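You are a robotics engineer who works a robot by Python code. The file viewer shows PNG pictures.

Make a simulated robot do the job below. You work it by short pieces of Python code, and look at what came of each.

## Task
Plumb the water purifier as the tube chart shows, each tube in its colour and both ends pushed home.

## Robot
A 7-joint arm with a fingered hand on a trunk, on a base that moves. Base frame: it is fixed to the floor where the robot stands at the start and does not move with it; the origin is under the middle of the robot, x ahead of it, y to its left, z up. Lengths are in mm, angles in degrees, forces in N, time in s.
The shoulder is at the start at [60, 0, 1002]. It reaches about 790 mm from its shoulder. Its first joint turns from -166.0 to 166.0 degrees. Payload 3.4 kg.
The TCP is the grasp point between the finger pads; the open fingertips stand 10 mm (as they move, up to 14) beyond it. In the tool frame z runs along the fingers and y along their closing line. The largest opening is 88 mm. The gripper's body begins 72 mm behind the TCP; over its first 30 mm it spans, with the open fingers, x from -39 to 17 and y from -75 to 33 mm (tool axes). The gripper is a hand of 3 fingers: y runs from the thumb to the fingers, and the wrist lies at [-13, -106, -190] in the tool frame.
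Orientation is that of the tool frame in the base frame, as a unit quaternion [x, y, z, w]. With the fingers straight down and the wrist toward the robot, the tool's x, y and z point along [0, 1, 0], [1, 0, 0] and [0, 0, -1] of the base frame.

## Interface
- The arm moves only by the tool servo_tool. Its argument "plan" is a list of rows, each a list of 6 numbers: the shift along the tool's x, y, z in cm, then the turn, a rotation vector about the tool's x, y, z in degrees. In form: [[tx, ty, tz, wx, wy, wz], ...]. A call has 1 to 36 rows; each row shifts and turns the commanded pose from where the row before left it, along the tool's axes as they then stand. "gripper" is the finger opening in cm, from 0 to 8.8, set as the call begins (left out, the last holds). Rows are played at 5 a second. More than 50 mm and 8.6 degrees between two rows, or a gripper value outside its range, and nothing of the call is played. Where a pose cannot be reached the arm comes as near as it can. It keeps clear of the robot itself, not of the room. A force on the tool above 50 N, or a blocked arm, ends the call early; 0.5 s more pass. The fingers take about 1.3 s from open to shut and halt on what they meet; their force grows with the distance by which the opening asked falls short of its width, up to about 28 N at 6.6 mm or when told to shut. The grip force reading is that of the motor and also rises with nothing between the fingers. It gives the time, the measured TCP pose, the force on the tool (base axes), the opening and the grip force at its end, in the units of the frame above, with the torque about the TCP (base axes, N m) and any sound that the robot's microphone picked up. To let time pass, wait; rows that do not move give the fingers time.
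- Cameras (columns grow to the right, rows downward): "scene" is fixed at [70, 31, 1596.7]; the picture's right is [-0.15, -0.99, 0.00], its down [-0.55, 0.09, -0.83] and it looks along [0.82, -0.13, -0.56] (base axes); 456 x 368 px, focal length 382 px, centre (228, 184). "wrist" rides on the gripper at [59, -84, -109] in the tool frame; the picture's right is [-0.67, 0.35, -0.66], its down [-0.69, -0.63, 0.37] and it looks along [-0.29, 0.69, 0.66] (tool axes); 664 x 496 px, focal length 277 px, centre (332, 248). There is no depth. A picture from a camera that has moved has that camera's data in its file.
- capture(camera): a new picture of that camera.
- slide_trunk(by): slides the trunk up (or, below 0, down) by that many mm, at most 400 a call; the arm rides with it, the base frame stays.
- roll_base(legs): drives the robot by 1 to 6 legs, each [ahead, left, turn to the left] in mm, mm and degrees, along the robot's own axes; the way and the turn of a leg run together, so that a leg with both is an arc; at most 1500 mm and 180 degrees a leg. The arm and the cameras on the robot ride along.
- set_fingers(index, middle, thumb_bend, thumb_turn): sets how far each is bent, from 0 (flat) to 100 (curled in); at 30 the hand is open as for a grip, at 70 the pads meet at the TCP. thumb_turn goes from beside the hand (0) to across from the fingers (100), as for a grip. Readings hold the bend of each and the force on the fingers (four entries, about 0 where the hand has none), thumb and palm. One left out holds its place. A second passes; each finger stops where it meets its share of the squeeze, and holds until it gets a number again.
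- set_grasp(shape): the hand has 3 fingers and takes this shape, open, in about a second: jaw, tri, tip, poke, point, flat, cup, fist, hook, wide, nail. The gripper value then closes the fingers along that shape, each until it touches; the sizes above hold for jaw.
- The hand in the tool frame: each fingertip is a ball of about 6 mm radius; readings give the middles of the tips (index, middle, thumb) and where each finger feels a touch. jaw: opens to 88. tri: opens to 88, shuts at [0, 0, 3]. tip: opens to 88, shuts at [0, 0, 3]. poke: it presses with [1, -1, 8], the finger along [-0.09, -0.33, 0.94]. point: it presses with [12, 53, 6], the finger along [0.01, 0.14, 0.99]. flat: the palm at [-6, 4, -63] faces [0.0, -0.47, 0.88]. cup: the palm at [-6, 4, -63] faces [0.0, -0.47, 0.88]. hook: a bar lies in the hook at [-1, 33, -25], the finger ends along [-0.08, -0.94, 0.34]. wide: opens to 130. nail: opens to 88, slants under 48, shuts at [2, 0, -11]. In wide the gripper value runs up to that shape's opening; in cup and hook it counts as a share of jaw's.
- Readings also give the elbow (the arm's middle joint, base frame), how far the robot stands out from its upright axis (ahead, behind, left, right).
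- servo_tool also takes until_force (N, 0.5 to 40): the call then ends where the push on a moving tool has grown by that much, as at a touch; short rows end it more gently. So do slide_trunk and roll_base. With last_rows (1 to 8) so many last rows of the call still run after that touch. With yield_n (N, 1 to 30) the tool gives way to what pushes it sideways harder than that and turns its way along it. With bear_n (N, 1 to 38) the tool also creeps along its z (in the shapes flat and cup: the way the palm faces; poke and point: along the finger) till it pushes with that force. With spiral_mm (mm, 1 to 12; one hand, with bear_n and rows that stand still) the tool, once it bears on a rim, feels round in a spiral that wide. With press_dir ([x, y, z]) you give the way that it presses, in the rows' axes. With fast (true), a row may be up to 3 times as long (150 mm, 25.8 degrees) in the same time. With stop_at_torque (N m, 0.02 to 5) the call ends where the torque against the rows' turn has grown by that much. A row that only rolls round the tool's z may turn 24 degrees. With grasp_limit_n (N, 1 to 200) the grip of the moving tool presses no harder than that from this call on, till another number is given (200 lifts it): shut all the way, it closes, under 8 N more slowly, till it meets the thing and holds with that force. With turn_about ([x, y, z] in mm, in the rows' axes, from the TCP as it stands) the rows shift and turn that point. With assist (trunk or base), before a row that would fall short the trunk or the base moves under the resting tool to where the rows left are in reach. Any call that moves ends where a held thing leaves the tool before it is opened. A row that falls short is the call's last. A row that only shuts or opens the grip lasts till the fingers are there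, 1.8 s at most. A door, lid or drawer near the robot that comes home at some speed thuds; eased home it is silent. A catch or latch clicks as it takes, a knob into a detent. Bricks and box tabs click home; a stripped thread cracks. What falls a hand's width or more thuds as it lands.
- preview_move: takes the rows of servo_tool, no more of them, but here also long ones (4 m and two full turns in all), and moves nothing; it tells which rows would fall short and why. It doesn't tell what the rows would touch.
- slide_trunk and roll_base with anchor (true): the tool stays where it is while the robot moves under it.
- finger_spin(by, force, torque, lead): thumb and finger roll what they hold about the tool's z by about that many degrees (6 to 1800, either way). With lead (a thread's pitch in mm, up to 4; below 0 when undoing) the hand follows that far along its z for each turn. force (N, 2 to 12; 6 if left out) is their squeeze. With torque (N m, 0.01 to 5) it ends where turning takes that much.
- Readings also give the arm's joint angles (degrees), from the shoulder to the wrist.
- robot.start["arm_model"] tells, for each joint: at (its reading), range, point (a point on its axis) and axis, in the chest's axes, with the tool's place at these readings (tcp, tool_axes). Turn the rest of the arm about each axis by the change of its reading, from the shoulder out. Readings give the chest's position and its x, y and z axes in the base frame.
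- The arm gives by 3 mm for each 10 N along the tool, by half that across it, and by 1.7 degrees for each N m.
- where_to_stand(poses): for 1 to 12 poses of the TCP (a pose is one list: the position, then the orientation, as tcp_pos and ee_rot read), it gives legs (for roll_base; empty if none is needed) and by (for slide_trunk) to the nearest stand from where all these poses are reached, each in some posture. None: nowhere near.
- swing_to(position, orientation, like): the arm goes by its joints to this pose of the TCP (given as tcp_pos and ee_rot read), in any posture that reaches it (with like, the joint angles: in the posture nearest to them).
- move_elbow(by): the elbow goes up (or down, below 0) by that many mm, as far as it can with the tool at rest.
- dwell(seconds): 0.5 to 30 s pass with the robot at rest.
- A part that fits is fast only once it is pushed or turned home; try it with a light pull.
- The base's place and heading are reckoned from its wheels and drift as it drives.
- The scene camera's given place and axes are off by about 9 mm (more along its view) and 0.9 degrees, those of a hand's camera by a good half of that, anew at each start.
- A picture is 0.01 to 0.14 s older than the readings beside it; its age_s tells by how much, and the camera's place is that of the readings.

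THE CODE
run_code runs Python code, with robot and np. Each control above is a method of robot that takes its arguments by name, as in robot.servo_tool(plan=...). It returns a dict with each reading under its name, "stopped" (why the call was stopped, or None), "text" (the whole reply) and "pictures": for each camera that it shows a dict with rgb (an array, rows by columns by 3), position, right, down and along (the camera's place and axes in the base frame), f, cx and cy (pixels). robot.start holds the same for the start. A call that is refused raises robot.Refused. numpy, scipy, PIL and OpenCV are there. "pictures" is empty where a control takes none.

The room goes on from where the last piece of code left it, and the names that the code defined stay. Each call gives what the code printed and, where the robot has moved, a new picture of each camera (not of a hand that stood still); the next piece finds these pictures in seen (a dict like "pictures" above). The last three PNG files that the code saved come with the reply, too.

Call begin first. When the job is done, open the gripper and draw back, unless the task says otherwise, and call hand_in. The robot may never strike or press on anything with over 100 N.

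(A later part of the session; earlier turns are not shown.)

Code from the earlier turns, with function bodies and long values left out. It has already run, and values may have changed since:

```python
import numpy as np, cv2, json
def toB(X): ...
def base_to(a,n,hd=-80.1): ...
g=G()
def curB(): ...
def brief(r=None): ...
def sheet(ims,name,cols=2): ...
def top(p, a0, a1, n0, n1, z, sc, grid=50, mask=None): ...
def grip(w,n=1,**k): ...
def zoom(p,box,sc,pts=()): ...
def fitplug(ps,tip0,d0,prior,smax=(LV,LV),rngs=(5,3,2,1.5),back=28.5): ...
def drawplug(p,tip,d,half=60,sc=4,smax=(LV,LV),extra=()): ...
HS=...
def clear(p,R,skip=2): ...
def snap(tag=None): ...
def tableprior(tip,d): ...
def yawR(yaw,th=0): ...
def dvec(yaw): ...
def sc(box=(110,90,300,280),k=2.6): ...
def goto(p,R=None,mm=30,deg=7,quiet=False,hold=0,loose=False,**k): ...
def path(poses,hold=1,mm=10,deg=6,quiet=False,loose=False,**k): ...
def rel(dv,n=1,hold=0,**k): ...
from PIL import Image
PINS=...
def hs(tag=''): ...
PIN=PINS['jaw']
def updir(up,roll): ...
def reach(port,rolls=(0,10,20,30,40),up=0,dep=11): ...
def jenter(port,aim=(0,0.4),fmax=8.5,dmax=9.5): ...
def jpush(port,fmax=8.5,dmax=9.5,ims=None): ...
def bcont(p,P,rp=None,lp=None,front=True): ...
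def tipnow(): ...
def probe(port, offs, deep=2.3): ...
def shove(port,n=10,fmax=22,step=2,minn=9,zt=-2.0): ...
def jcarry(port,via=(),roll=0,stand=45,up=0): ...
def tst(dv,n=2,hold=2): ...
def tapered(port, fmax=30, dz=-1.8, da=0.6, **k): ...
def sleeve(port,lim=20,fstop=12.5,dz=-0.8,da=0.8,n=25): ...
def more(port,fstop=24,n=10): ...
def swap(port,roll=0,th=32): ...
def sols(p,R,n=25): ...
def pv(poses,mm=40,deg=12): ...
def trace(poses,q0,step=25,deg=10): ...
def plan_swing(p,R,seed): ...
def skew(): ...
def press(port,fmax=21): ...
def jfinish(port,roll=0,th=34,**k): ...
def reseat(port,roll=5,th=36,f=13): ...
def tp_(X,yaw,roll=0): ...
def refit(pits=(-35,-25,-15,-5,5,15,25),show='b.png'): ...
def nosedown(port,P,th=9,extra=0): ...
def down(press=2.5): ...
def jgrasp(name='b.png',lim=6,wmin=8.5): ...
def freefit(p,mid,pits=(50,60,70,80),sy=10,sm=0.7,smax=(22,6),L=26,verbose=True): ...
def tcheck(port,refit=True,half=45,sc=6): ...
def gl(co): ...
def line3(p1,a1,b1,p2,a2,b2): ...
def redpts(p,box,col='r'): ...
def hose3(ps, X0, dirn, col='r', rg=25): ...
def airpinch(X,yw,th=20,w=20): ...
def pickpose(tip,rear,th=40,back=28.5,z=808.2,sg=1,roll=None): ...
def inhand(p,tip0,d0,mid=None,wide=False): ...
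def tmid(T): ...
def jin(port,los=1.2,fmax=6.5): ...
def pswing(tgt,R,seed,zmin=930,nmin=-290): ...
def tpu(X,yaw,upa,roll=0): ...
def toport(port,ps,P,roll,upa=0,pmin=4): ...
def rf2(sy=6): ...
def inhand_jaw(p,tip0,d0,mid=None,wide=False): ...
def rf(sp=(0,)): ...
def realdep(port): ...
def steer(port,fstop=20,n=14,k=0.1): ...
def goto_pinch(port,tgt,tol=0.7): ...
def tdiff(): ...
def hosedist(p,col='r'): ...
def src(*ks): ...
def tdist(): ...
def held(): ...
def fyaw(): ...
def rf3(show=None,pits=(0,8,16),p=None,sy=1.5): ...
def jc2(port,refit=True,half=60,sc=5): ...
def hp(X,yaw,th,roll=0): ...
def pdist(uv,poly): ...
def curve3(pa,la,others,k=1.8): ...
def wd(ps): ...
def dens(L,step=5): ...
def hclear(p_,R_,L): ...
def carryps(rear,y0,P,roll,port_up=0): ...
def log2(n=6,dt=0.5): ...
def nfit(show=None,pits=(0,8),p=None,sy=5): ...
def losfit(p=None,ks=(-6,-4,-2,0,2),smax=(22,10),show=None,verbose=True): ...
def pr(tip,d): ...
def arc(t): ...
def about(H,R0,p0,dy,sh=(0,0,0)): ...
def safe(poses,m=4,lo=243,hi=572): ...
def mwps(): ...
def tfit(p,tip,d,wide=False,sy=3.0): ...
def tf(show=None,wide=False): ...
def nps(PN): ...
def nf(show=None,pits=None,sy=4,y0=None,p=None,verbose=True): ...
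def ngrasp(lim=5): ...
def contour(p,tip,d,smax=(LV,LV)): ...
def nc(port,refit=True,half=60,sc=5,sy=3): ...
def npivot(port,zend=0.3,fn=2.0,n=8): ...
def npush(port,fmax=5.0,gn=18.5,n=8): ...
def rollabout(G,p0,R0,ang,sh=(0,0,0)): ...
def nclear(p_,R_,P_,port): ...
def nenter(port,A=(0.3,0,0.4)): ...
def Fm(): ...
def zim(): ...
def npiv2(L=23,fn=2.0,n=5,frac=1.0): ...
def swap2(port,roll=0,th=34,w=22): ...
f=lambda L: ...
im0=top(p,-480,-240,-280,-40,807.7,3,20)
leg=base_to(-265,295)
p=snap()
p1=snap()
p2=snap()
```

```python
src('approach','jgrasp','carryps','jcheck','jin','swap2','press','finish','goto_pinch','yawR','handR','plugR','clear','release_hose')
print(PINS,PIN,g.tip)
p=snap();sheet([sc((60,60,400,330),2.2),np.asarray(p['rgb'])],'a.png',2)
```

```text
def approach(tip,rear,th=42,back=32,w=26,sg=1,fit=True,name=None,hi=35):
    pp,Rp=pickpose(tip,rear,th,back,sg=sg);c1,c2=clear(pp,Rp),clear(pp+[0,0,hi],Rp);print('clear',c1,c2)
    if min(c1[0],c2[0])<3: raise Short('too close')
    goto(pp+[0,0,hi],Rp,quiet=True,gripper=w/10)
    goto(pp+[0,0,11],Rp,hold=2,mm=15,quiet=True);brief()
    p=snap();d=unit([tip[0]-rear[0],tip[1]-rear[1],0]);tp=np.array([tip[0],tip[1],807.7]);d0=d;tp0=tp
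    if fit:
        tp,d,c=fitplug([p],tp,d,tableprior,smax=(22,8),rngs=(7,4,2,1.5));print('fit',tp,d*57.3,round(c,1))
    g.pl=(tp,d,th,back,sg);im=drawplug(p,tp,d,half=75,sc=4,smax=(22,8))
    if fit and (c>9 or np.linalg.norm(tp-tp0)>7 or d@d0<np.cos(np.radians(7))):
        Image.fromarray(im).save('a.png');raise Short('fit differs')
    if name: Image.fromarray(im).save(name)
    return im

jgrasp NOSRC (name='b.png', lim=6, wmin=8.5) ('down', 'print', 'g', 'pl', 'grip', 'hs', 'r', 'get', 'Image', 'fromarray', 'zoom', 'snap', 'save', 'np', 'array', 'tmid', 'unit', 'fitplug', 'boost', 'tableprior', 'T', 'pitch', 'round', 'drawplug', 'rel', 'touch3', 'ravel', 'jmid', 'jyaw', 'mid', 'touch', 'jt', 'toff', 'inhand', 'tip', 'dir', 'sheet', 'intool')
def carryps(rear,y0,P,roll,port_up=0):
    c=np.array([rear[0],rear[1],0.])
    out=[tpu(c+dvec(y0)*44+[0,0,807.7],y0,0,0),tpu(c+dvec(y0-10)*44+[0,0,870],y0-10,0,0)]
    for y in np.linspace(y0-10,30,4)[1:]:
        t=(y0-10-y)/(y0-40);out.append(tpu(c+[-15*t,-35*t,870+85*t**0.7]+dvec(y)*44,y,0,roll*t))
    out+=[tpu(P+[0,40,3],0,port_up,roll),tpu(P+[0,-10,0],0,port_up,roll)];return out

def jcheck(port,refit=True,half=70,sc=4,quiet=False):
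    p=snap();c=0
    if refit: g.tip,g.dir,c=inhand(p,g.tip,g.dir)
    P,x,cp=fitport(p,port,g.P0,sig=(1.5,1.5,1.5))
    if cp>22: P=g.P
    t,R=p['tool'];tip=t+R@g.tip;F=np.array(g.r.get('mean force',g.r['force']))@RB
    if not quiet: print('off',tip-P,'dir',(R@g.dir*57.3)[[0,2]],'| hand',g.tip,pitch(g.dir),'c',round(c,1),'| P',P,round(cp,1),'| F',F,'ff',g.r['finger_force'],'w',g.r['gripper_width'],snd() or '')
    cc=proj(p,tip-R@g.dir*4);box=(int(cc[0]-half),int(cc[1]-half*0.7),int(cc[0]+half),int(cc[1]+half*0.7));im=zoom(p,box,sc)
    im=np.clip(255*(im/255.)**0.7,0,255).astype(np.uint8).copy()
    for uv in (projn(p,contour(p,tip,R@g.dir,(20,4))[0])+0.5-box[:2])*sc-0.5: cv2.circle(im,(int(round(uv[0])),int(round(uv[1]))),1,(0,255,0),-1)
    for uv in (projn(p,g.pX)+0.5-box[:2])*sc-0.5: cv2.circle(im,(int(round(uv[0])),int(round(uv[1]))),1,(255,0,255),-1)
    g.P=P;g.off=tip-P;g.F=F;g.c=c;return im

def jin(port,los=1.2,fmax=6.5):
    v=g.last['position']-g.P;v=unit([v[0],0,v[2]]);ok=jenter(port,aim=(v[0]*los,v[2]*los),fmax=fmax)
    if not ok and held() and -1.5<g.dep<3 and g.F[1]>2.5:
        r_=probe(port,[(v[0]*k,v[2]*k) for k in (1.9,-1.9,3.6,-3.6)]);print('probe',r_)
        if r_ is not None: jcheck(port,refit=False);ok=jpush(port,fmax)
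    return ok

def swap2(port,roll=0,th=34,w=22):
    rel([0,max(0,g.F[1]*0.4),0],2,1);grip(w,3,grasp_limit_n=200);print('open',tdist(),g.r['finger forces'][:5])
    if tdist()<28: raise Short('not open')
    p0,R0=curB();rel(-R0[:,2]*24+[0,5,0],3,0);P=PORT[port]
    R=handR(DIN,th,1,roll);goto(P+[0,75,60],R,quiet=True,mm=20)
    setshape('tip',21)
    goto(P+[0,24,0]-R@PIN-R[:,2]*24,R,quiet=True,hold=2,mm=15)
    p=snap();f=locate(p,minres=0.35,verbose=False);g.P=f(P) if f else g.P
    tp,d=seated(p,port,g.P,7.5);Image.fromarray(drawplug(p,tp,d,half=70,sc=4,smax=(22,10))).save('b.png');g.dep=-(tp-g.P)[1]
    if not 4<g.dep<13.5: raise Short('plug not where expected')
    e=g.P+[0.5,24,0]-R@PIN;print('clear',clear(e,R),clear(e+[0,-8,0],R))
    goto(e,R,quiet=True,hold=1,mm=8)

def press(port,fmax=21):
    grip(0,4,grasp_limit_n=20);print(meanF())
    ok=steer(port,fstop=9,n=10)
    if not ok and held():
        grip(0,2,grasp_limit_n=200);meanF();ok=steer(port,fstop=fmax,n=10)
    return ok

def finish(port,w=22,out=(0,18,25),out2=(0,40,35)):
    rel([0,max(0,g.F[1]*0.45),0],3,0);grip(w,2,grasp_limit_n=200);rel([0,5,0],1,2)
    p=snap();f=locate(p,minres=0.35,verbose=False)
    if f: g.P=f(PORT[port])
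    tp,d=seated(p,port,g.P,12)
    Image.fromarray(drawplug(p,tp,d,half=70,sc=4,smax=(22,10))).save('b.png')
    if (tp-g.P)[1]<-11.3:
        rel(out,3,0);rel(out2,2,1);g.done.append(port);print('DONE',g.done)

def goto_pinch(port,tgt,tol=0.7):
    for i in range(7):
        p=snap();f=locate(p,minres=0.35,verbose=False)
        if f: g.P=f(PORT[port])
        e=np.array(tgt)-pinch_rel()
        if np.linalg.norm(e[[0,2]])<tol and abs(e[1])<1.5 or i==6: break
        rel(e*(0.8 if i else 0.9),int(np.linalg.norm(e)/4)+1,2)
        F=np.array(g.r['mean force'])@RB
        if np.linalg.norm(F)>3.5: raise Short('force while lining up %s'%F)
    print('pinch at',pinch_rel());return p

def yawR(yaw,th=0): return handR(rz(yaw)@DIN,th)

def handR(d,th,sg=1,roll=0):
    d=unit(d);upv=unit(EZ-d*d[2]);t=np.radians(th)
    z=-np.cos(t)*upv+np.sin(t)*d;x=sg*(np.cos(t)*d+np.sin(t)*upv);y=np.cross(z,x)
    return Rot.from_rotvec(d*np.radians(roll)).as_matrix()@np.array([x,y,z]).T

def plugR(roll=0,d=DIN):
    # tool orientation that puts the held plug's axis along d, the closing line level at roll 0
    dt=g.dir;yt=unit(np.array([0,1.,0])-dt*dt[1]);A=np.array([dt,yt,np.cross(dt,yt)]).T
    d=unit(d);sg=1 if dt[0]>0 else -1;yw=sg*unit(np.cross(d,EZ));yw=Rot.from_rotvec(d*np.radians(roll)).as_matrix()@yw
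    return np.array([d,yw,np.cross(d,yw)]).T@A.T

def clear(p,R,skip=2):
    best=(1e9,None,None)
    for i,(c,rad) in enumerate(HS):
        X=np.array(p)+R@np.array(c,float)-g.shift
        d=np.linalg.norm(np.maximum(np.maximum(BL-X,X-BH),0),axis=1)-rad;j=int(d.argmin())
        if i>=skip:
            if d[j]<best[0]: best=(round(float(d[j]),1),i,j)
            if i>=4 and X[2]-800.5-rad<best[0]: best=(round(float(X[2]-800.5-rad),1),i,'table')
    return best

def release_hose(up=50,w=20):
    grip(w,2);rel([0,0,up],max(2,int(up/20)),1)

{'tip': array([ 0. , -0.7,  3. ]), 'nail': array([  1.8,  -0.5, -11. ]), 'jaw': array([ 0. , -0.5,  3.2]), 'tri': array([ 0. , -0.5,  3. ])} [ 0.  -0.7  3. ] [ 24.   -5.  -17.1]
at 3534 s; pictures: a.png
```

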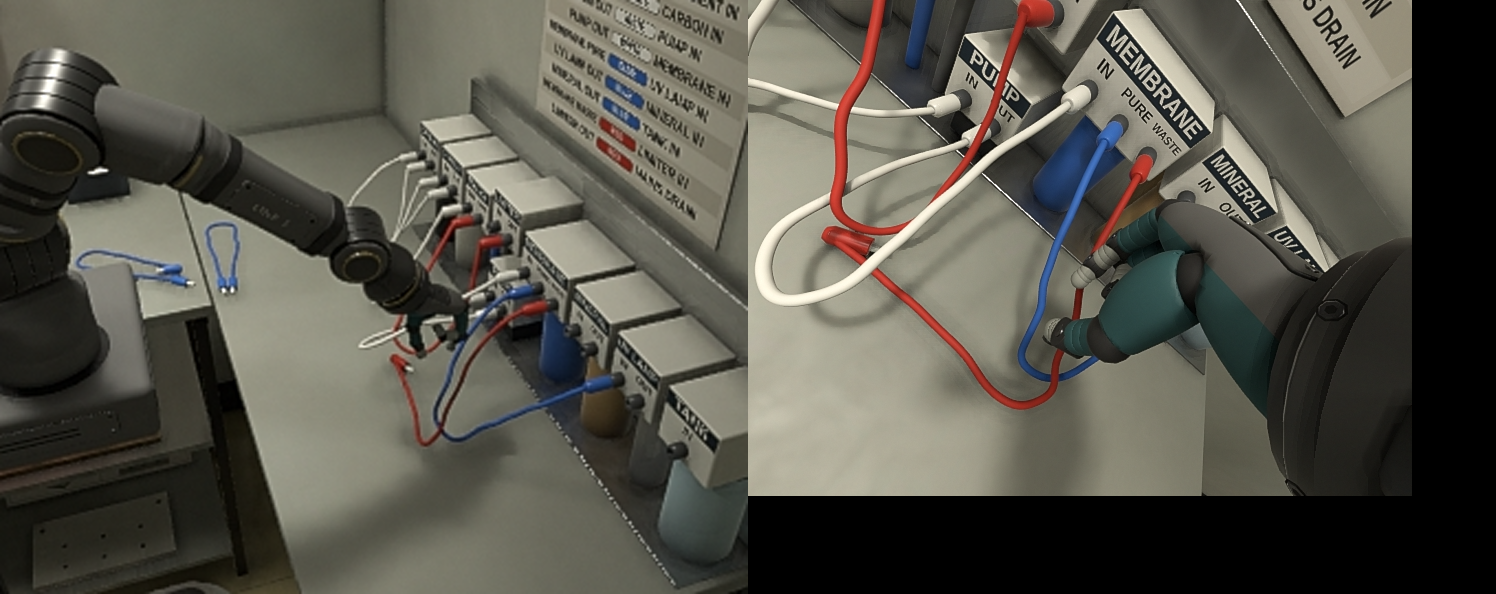

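```python
X=np.array([-324,-208,809.5]);R=yawR(97,20);t=X-R@PIN
print(clear(t,R),wd([(t,R),(t+[-85,25,0],R)]))
path(safe([([-368,-200,930],R),(t-R[:,2]*70,R)]),mm=15,hold=2,quiet=True,gripper=2.0);p1=snap()
path(safe([(t-R[:,2]*32,R)]),mm=10,hold=2,quiet=True);p2=snap();brief()
print(hose3([p1,p2,p],X,dvec(83),'r',12))
sheet([zoom(p1,(100,130,420,400),2.4,[(X,3)]),zoom(p2,(100,130,420,400),2.4,[(X,3)])],'a.png',2)
```

```text
(36.1, 5, 'table') [399, 418]
t 3537.6 B [-334.4 -209.5  842.5] F [1.1 0.8 0.4] w 21.3 ff 0.1 q [ 68.  62.  51. 108. -20.  10. -24.] 
(array([-324. , -208. ,  809.5]), np.float64(11.8))
at 3538 s; pictures: scene, wrist, a.png
```

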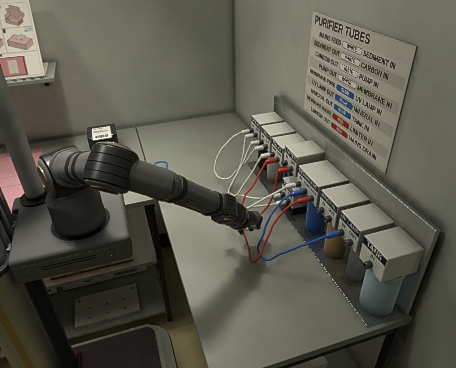

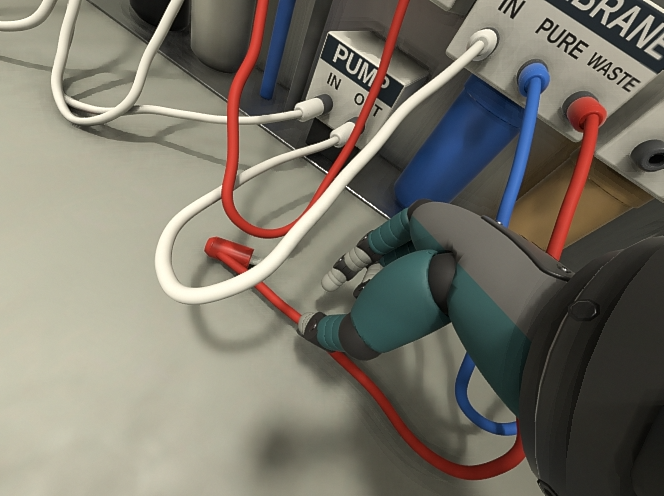

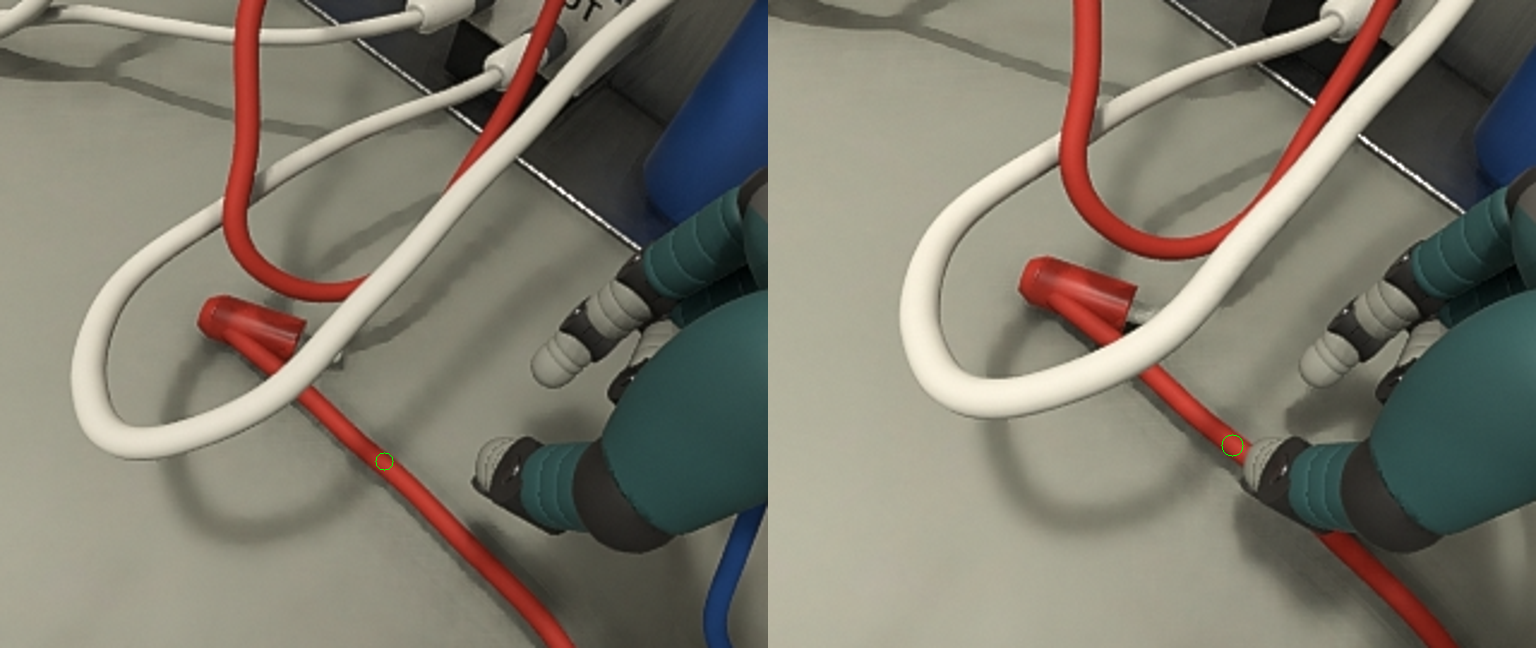

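```python
goto(t+[0,0,-1],R,mm=8,hold=2)
e=t+[0,0,-1]-curB()[0]
if np.linalg.norm(e)>1.5: rel(e*0.7,1,1)
im0=zoom(snap(),(150,190,400,380),3)
grip(0,3,grasp_limit_n=7);hs();print(tdist());im1=zoom(snap(),(150,190,400,380),3)
if tdist()>10:
    rel([-10,3,6],2,0);rel([-55,18,4],7,1);print(tdist())
im2=zoom(snap(),(150,190,400,380),3)
sheet([im0,im1,im2,sc((190,150,330,290),4)],'a.png',2)
```

```text
t 3539.1 B [-324.8 -209.4  811.8] F [-0.8 -0.5  0.5] w 21.3 ff 0.1 q [ 64.  65.  48. 106. -21.   6. -24.] 
 t 3541.5 w 0.2 ff 3.4 [0.0, 0.0, 0.0, 0.0, 0.2] touch None tips [1.7, 4.1, 3.4] [-0.6, -7.8, 3.5] 
11.9
9.9
at 3545 s; pictures: scene, wrist, a.png
```

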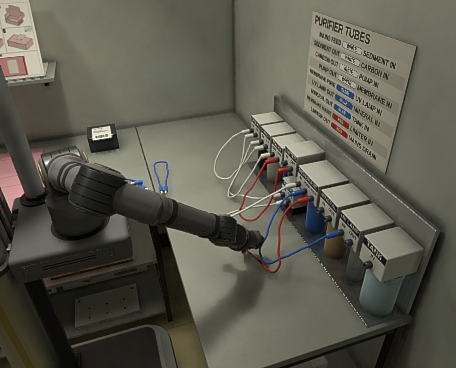

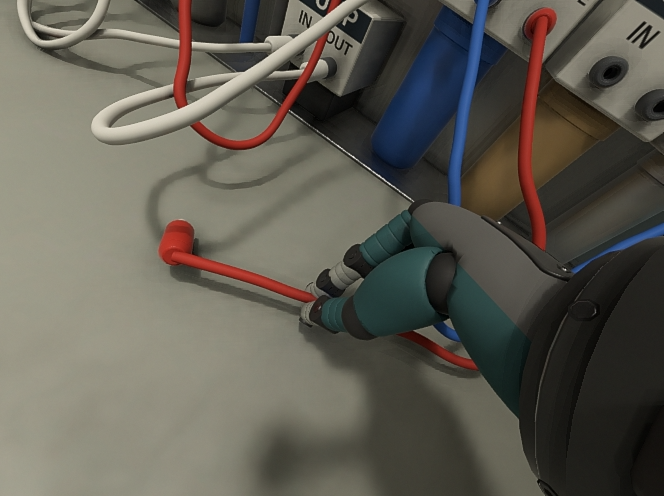

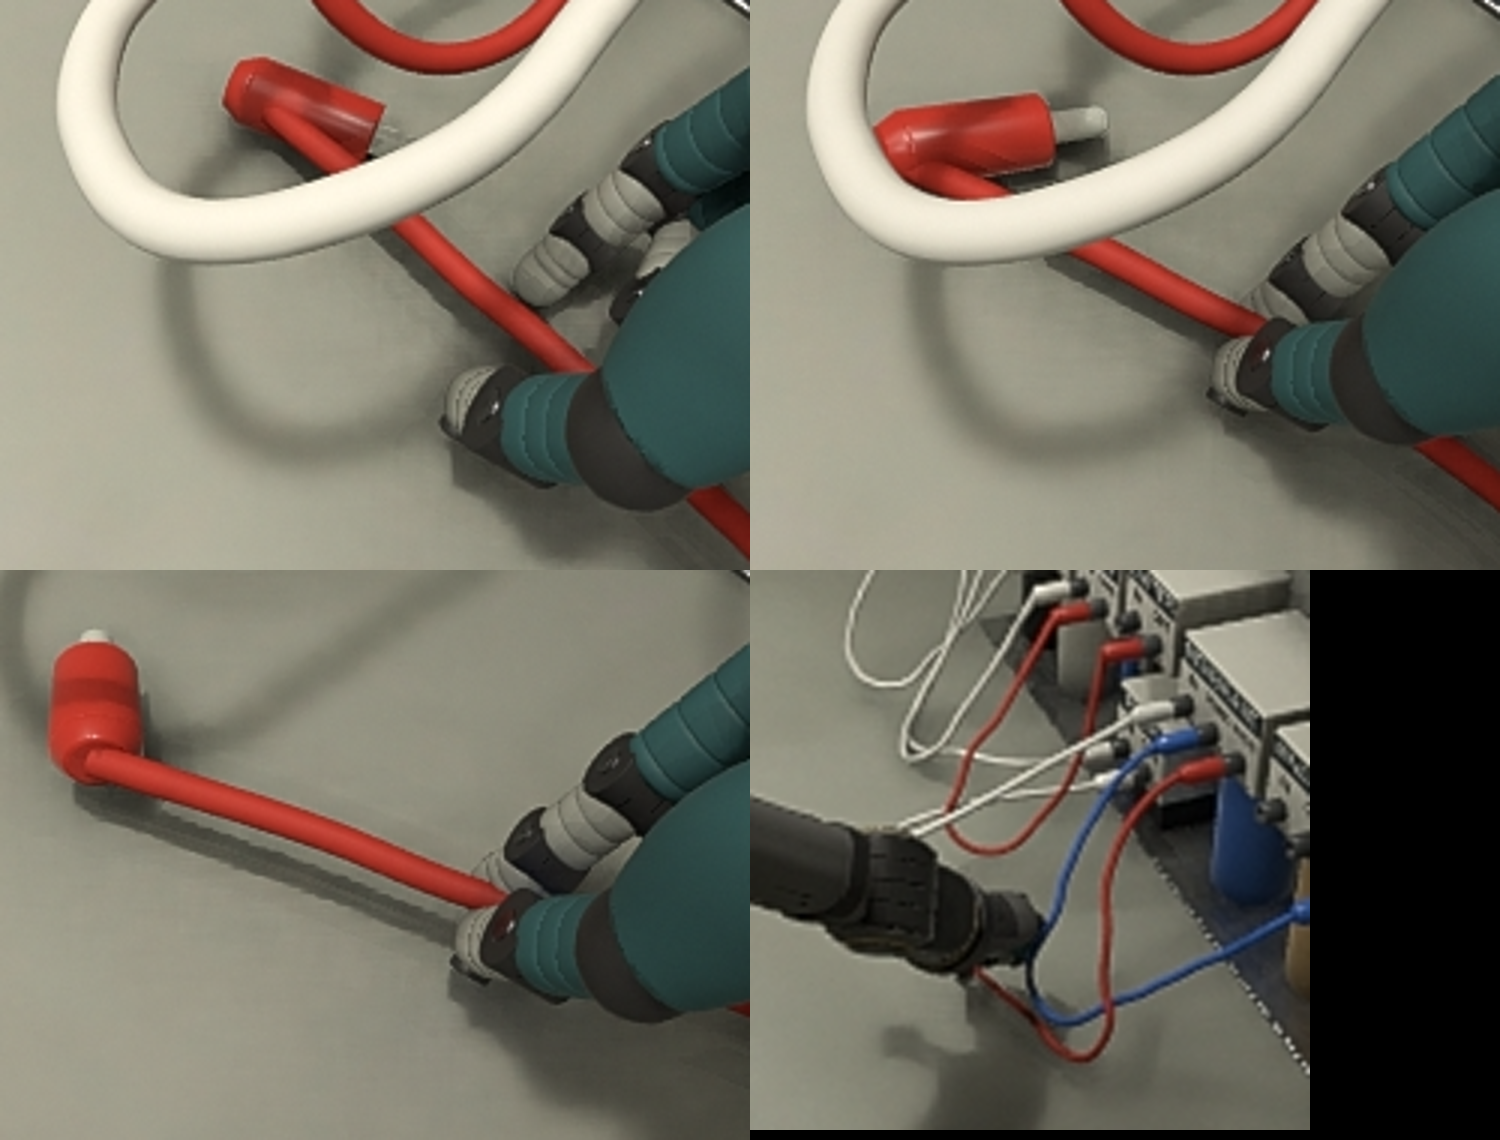

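```python
im0=top(snap(),-420,-240,-260,-100,807.7,4,20)
rel([-25,-14,-4],4,1);im1=top(snap(),-420,-240,-260,-100,807.7,4,20);brief()
sheet([im0,im1],'a.png',2)
```

```text
t 3546.6 B [-416.6 -203.3  818. ] F [ 0.7  0.3 -1.5] w 0.2 ff 6.2 q [ 76.  72.  53.  96. -23.  21. -34.]
at 3547 s; pictures: scene, wrist, a.png
```

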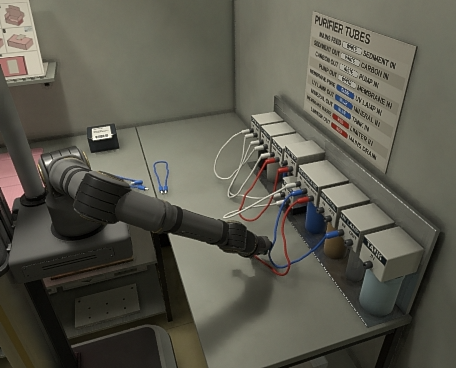

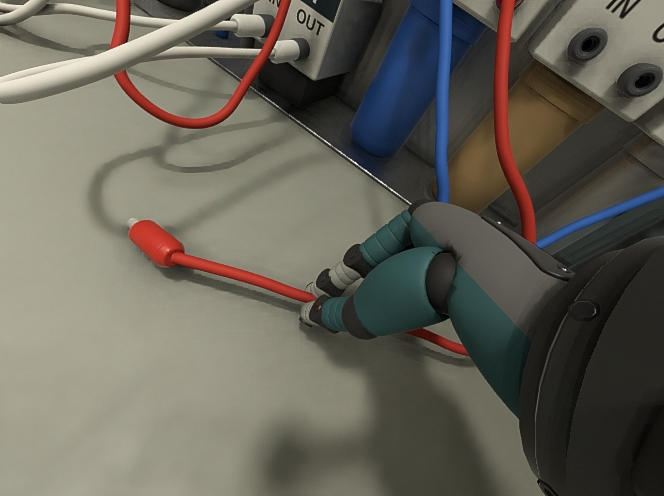

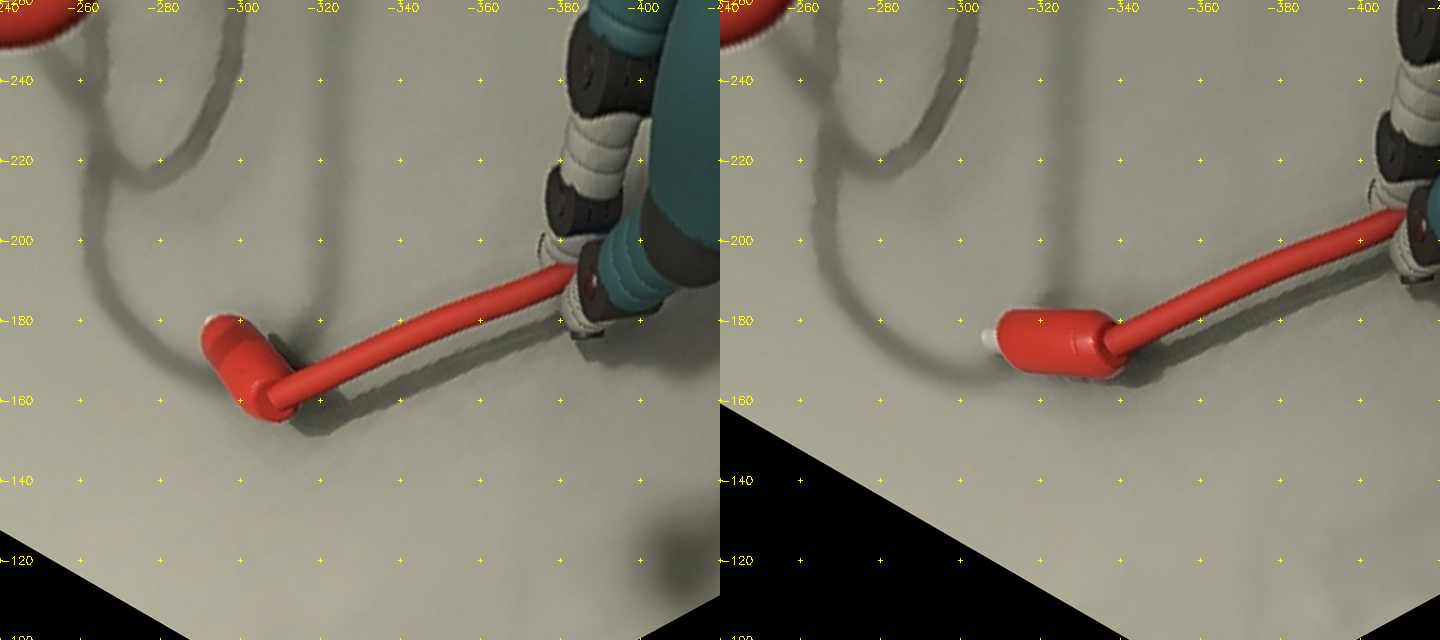

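```python
rel([-16,-14,-6.5],4,1);im0=top(snap(),-440,-260,-270,-110,807.7,4,20);brief()
grip(7,2,grasp_limit_n=200);im1=top(snap(),-440,-260,-270,-110,807.7,4,20)
grip(20,3);im2=top(snap(),-440,-260,-270,-110,807.7,4,20)
sheet([im0,im1,im2,sc((190,150,330,290),4)],'a.png',2)
```

```text
t 3547.7 B [-431.8 -217.3  812.2] F [-0.2 -0.2 -0.6] w 0.2 ff 6.5 q [ 74.  75.  53.  89. -23.  24. -35.]
at 3551 s; pictures: scene, wrist, a.png
```

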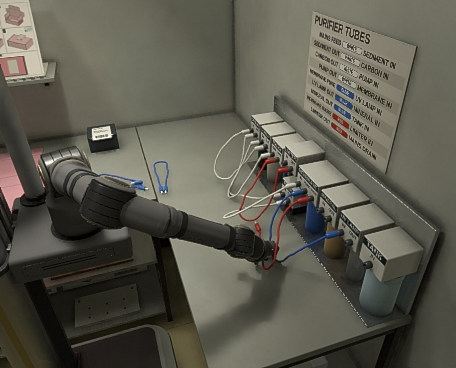

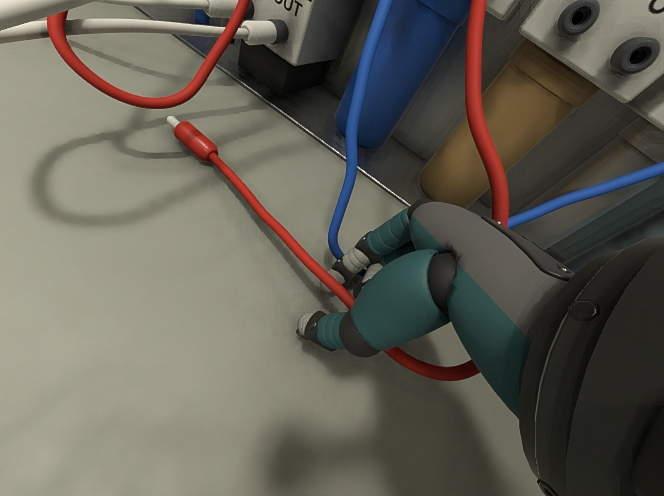

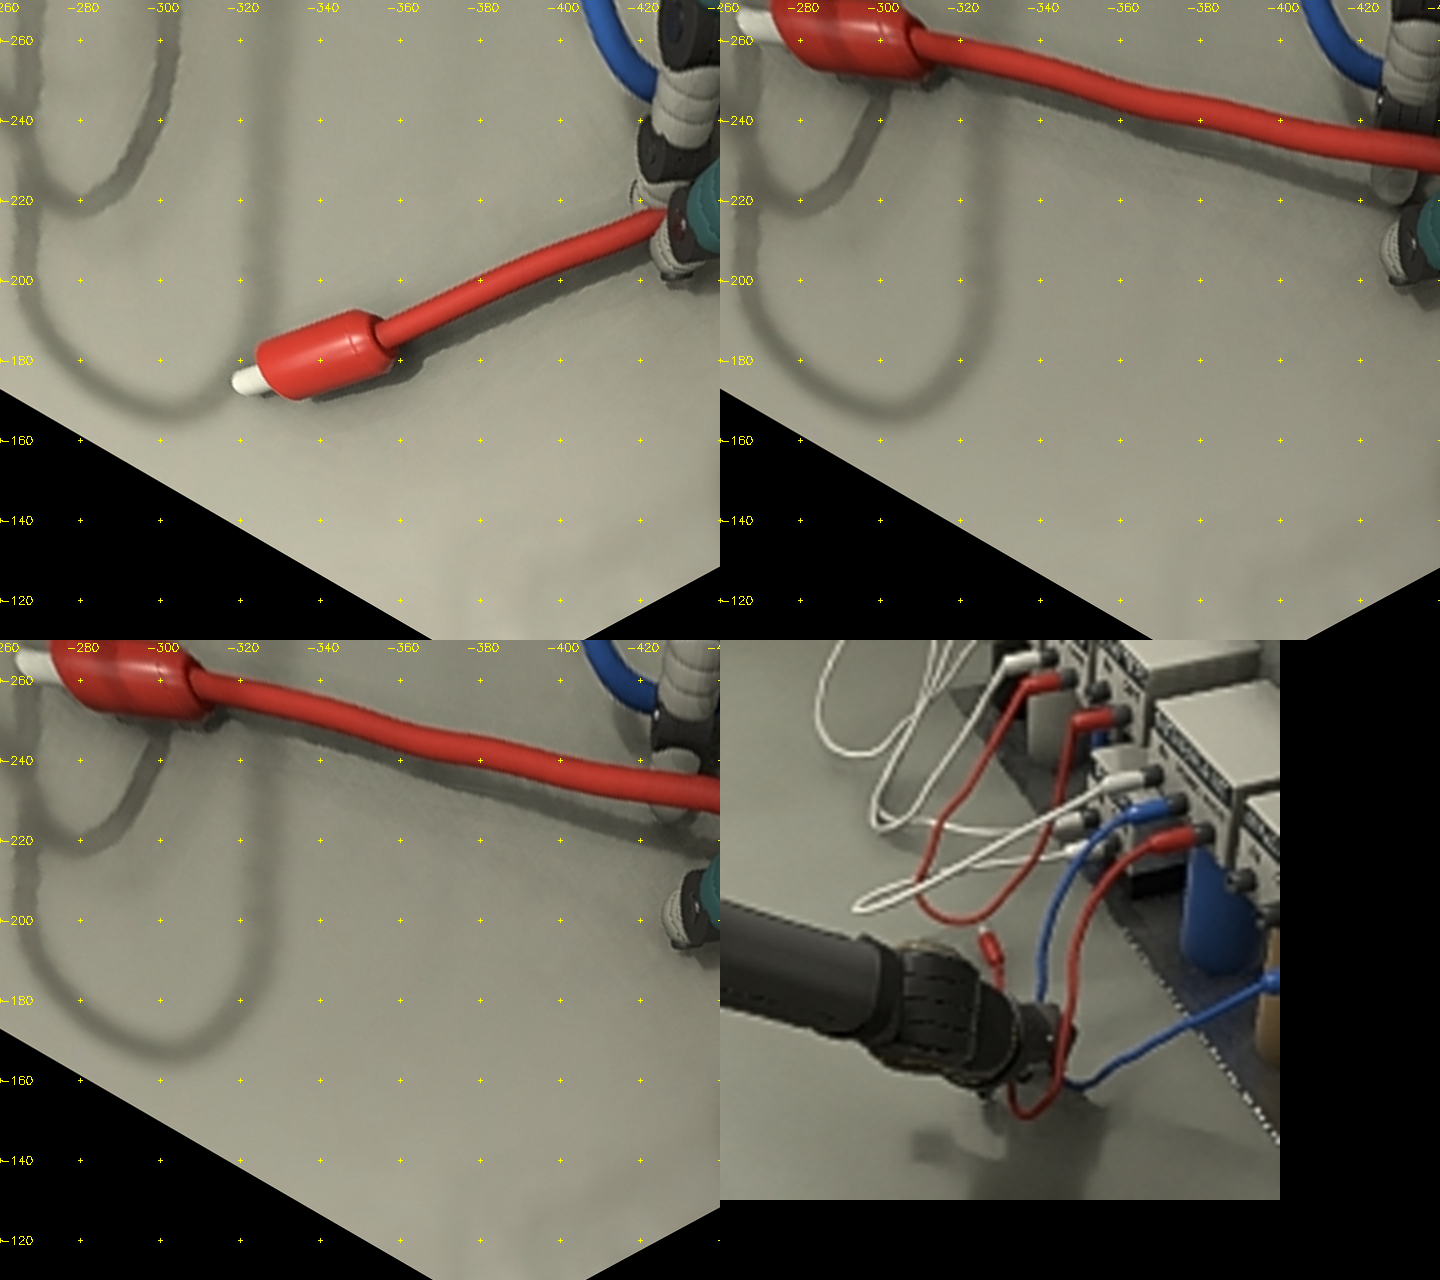

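```python
p3=snap()
R2a=[(405,0),(385,75),(360,140),(335,185),(305,220),(270,232),(240,222),(228,195),(232,140),(238,80),(258,25)]
W4a=[(470,52),(430,90),(385,140),(335,205),(280,255),(235,285),(195,295),(168,275),(165,245),(185,215),(230,180),(290,150),(335,135)]
R2b=[(287,15),(268,50),(252,110),(235,160),(200,200),(165,228),(125,230),(95,215),(88,185),(95,140),(92,100),(115,65),(130,0)]
W4b=[(325,100),(280,130),(235,175),(180,225),(120,275),(70,300),(30,295),(12,270),(25,230),(70,205),(150,175),(215,145)]
R2c=[(245,0),(228,40),(208,75),(185,97),(160,103),(120,92),(80,60),(55,20)]
print('R2');CR2=curve3(p2,R2a,[(p,R2b)],k=1)
print('W4');CW4=curve3(p2,W4a,[(p,W4b)],k=1)
print(HS)
tp,d,c=fitplug([p3],np.array([-266,-264,807.7]),dvec(82),tableprior,smax=(22,8),rngs=(7,4,2,1.5));print(tp,d,c)
Image.fromarray(drawplug(p3,tp,d,half=75,sc=4,smax=(22,8))).save('a.png')
```

```text
R2
[-261.7 -352.4  956.3] 0.0
[-276.7 -333.9  919.7] 0.0
[-281.6 -339.4  869.3] 0.0
[-286.7 -310.9  838.2] 0.0
[-297.7 -230.3  863.1] 0.1
[-280.2 -231.   835. ] 0.0
[-263.8 -220.9  837.7] 0.1
[-251.7 -221.8  850.5] 0.0
[-237.7 -236.3  873.9] 0.0
[-233.4 -239.7  904.5] 0.0
[-215.2 -273.2  919.6] 0.0
W4
[-315.7 -339.8  954. ] 0.0
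[-312.4 -286.6  937.2] 0.0
[-303.1 -309.9  893.3] 0.0
[-311.3 -212.8  898.1] 0.0
[-312.7 -164.6  910.3] 0.0
[-305.  -159.2  890.9] 0.1
[-290.  -159.3  864.4] 0.0
[-274.6 -160.8  859.8] 0.0
[-253.6 -177.3  843.9] 0.0
[-288.1 -155.7  911.6] 0.0
[-265.  -203.1  881.8] 0.0
[-275.8 -229.8  895.8] 0.0
[-274.2 -293.2  883.5] 0.0
[((0, 14, 3), 9), ((0, -14, 3), 9), ((3, 28, -20), 11), ((0, -30, -20), 12), ((3, 40, -45), 13), ((0, -40, -45), 18), ((-10, 38, -45), 13), ((-8, 25, -75), 22), ((-11, -5, -87), 29), ((-11, -45, -87), 29), ((-12, -55, -120), 38), ((-13, -80, -155), 42), ((-13, -106, -190), 48), ((66, -96, -122), 26), ((40, -90, -135), 16)]
[-267.  -263.2  807.9] [ 1.  -0.1  0. ] 6.2703563008001275
at 3551 s; pictures: a.png
```

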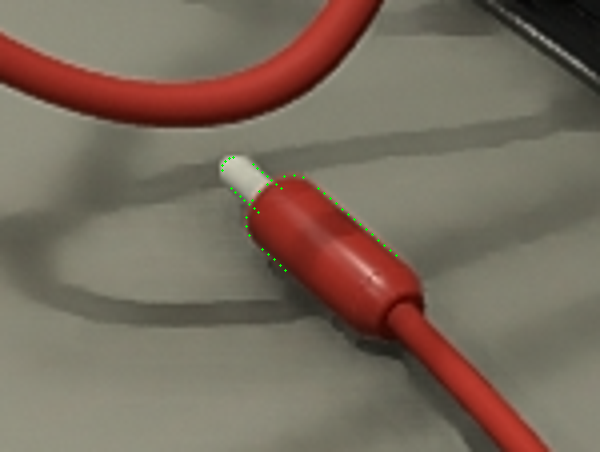

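```python
im0=top(snap(),-440,-240,-300,-160,807.7,3.5,20)
rel([0,22,0],4,1);im1=top(snap(),-440,-240,-300,-160,807.7,3.5,20)
rel([0,-14,0],3,1);im2=top(snap(),-440,-240,-300,-160,807.7,3.5,20)
sheet([im0,im1,im2],'a.png',2)
```

```text
at 3554 s; pictures: scene, wrist, a.png
```

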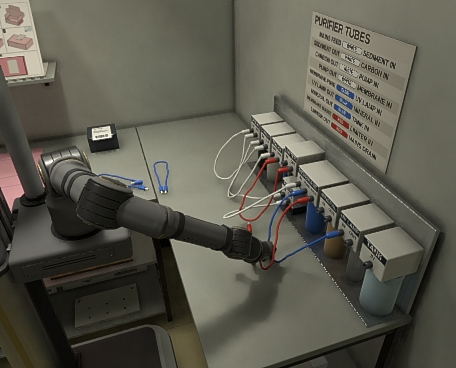

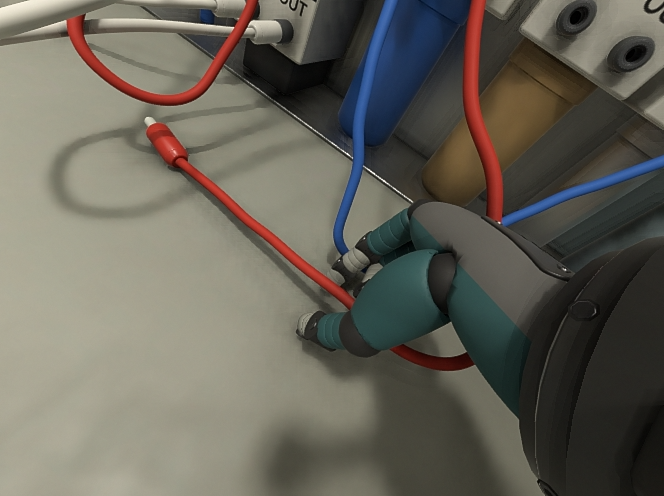

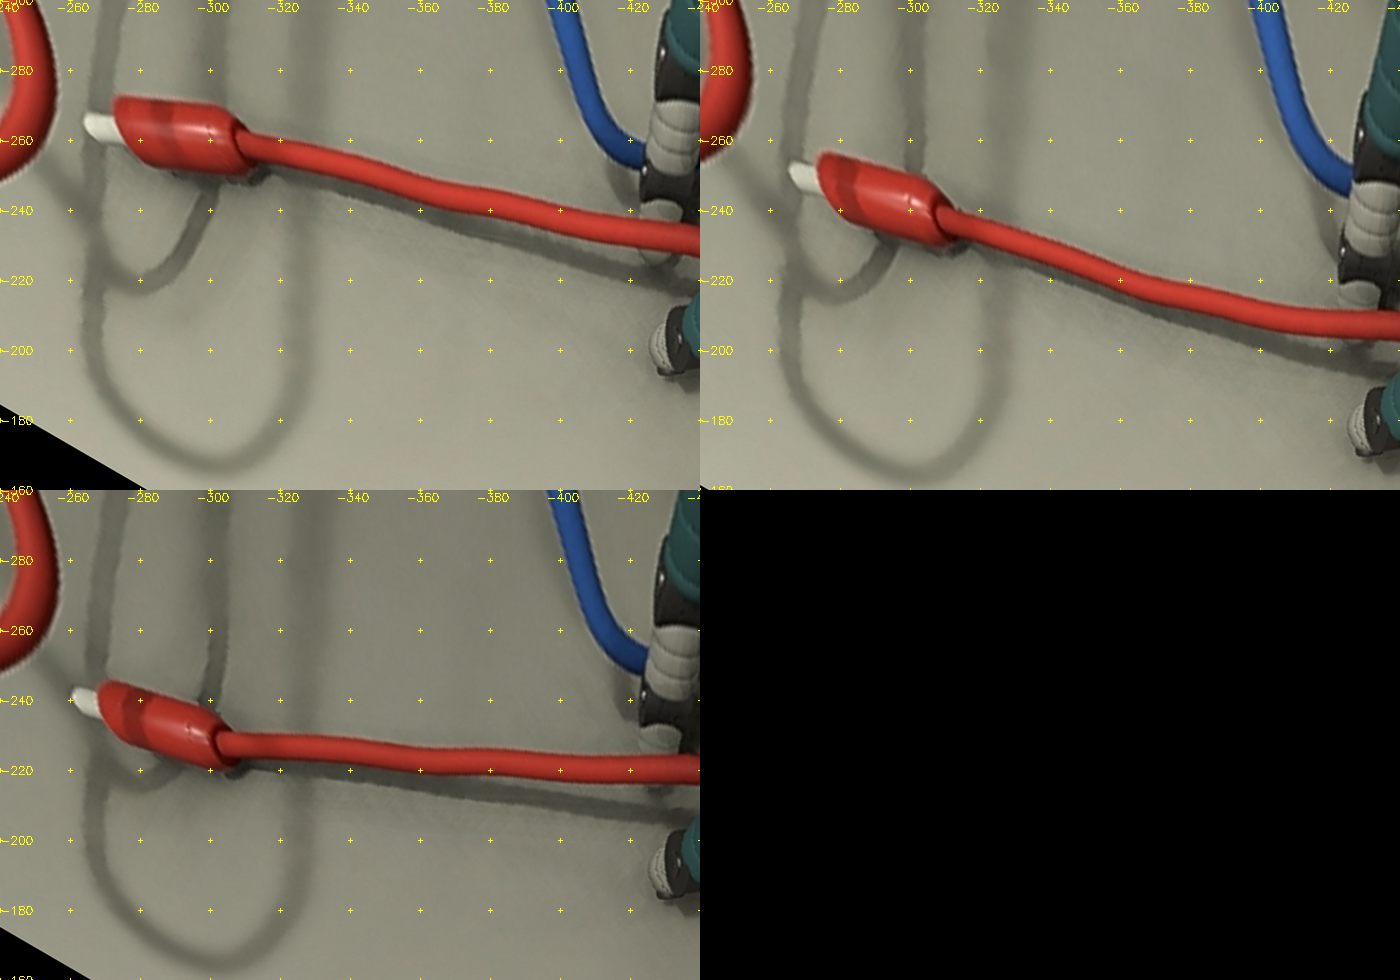

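```python
p0,R0=curB()
rel([0,-6,0],2,0);rel(-R0[:,2]*12+[0,0,10],4,0);rel([14,4,22],4,1);im0=top(snap(),-440,-240,-320,-160,807.7,3.5,20)
rel([45,0,12],4,2);p4=snap();im1=top(p4,-440,-240,-320,-160,807.7,3.5,20);brief()
sheet([im0,im1],'a.png',2)
```

```text
t 3560.8 B [-377.1 -210.2  866.1] F [-0.5  0.8 -1.5] w 16.7 ff 0.2 q [ 74.  62.  55. 104. -22.  18. -25.]
at 3562 s; pictures: scene, wrist, a.png
```

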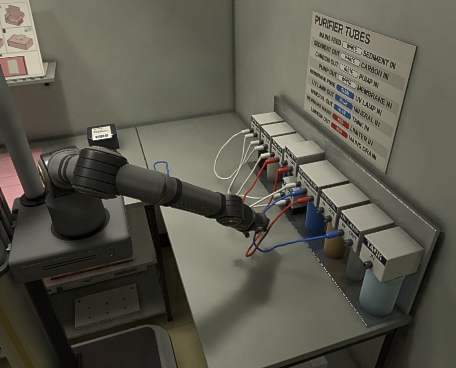

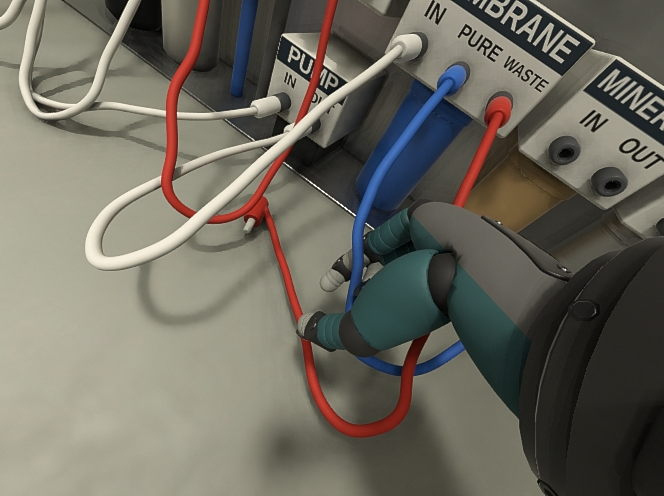

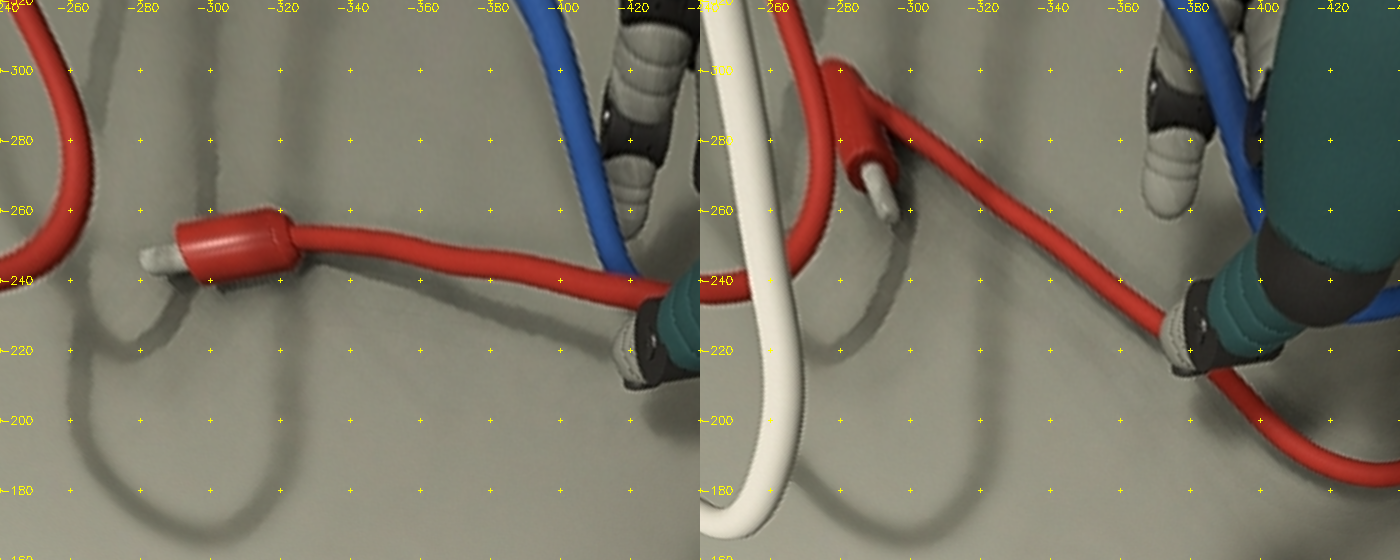

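```python
rel([-8,0,25],3,0);rel([0,18,30],3,2);p5=snap();brief()
im=top(p5,-480,-240,-330,-130,804,3.5,20)
sheet([im,sc((190,150,330,290),5)],'a.png',2)
```

```text
t 3567.2 B [-383.5 -192.9  921.1] F [ 0.2 -0.7  0.2] w 20.2 ff 0.0 q [ 82.  54.  62. 108. -19.  24. -25.]
at 3567 s; pictures: scene, wrist, a.png
```

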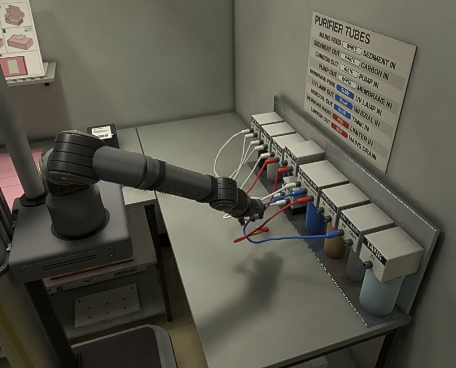

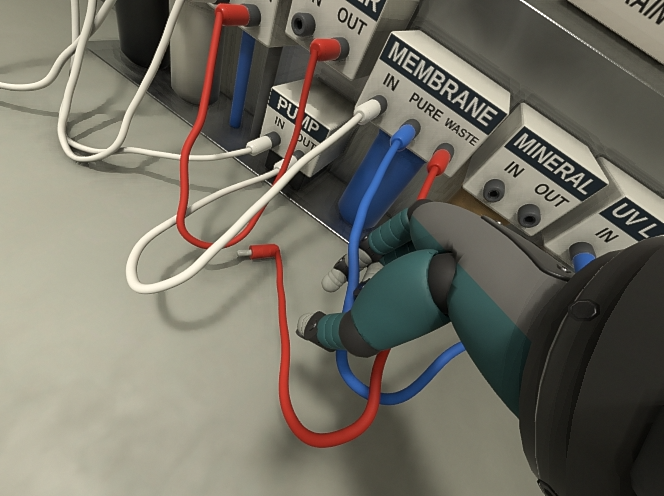

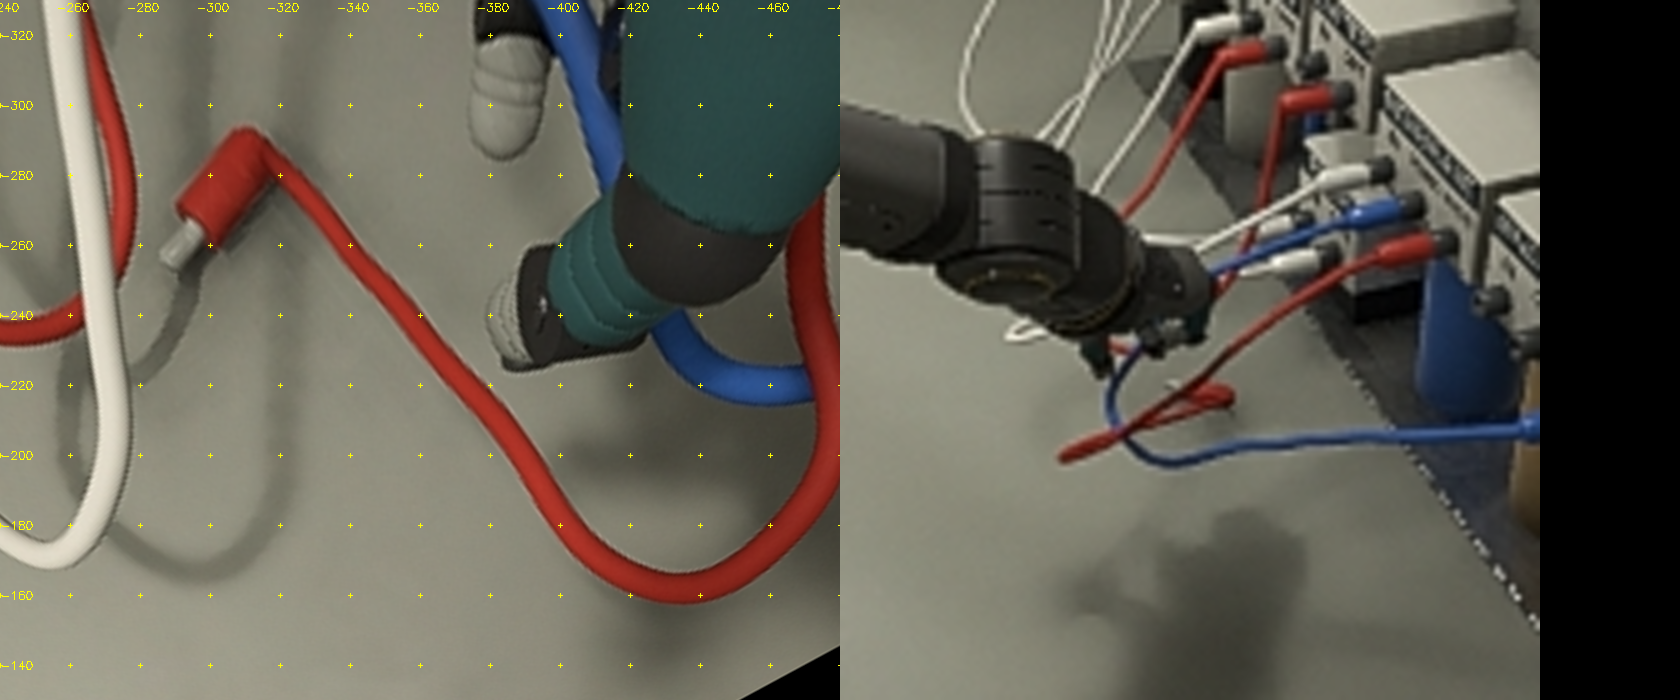

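```python
rel([-15,-22,-12],4,0,gripper=7.0);grip(70,3);p5=snap();brief()
sheet([np.asarray(p5['rgb']),sc((190,150,330,290),4)],'a.png',2)
```

```text
t 3569.5 B [-399.7 -214.6  909.7] F [ 0.1 -0.  -0.4] w 69.3 ff 0.2 q [ 78.  59.  60. 101. -20.  26. -26.]
at 3571 s; pictures: scene, wrist, a.png
```

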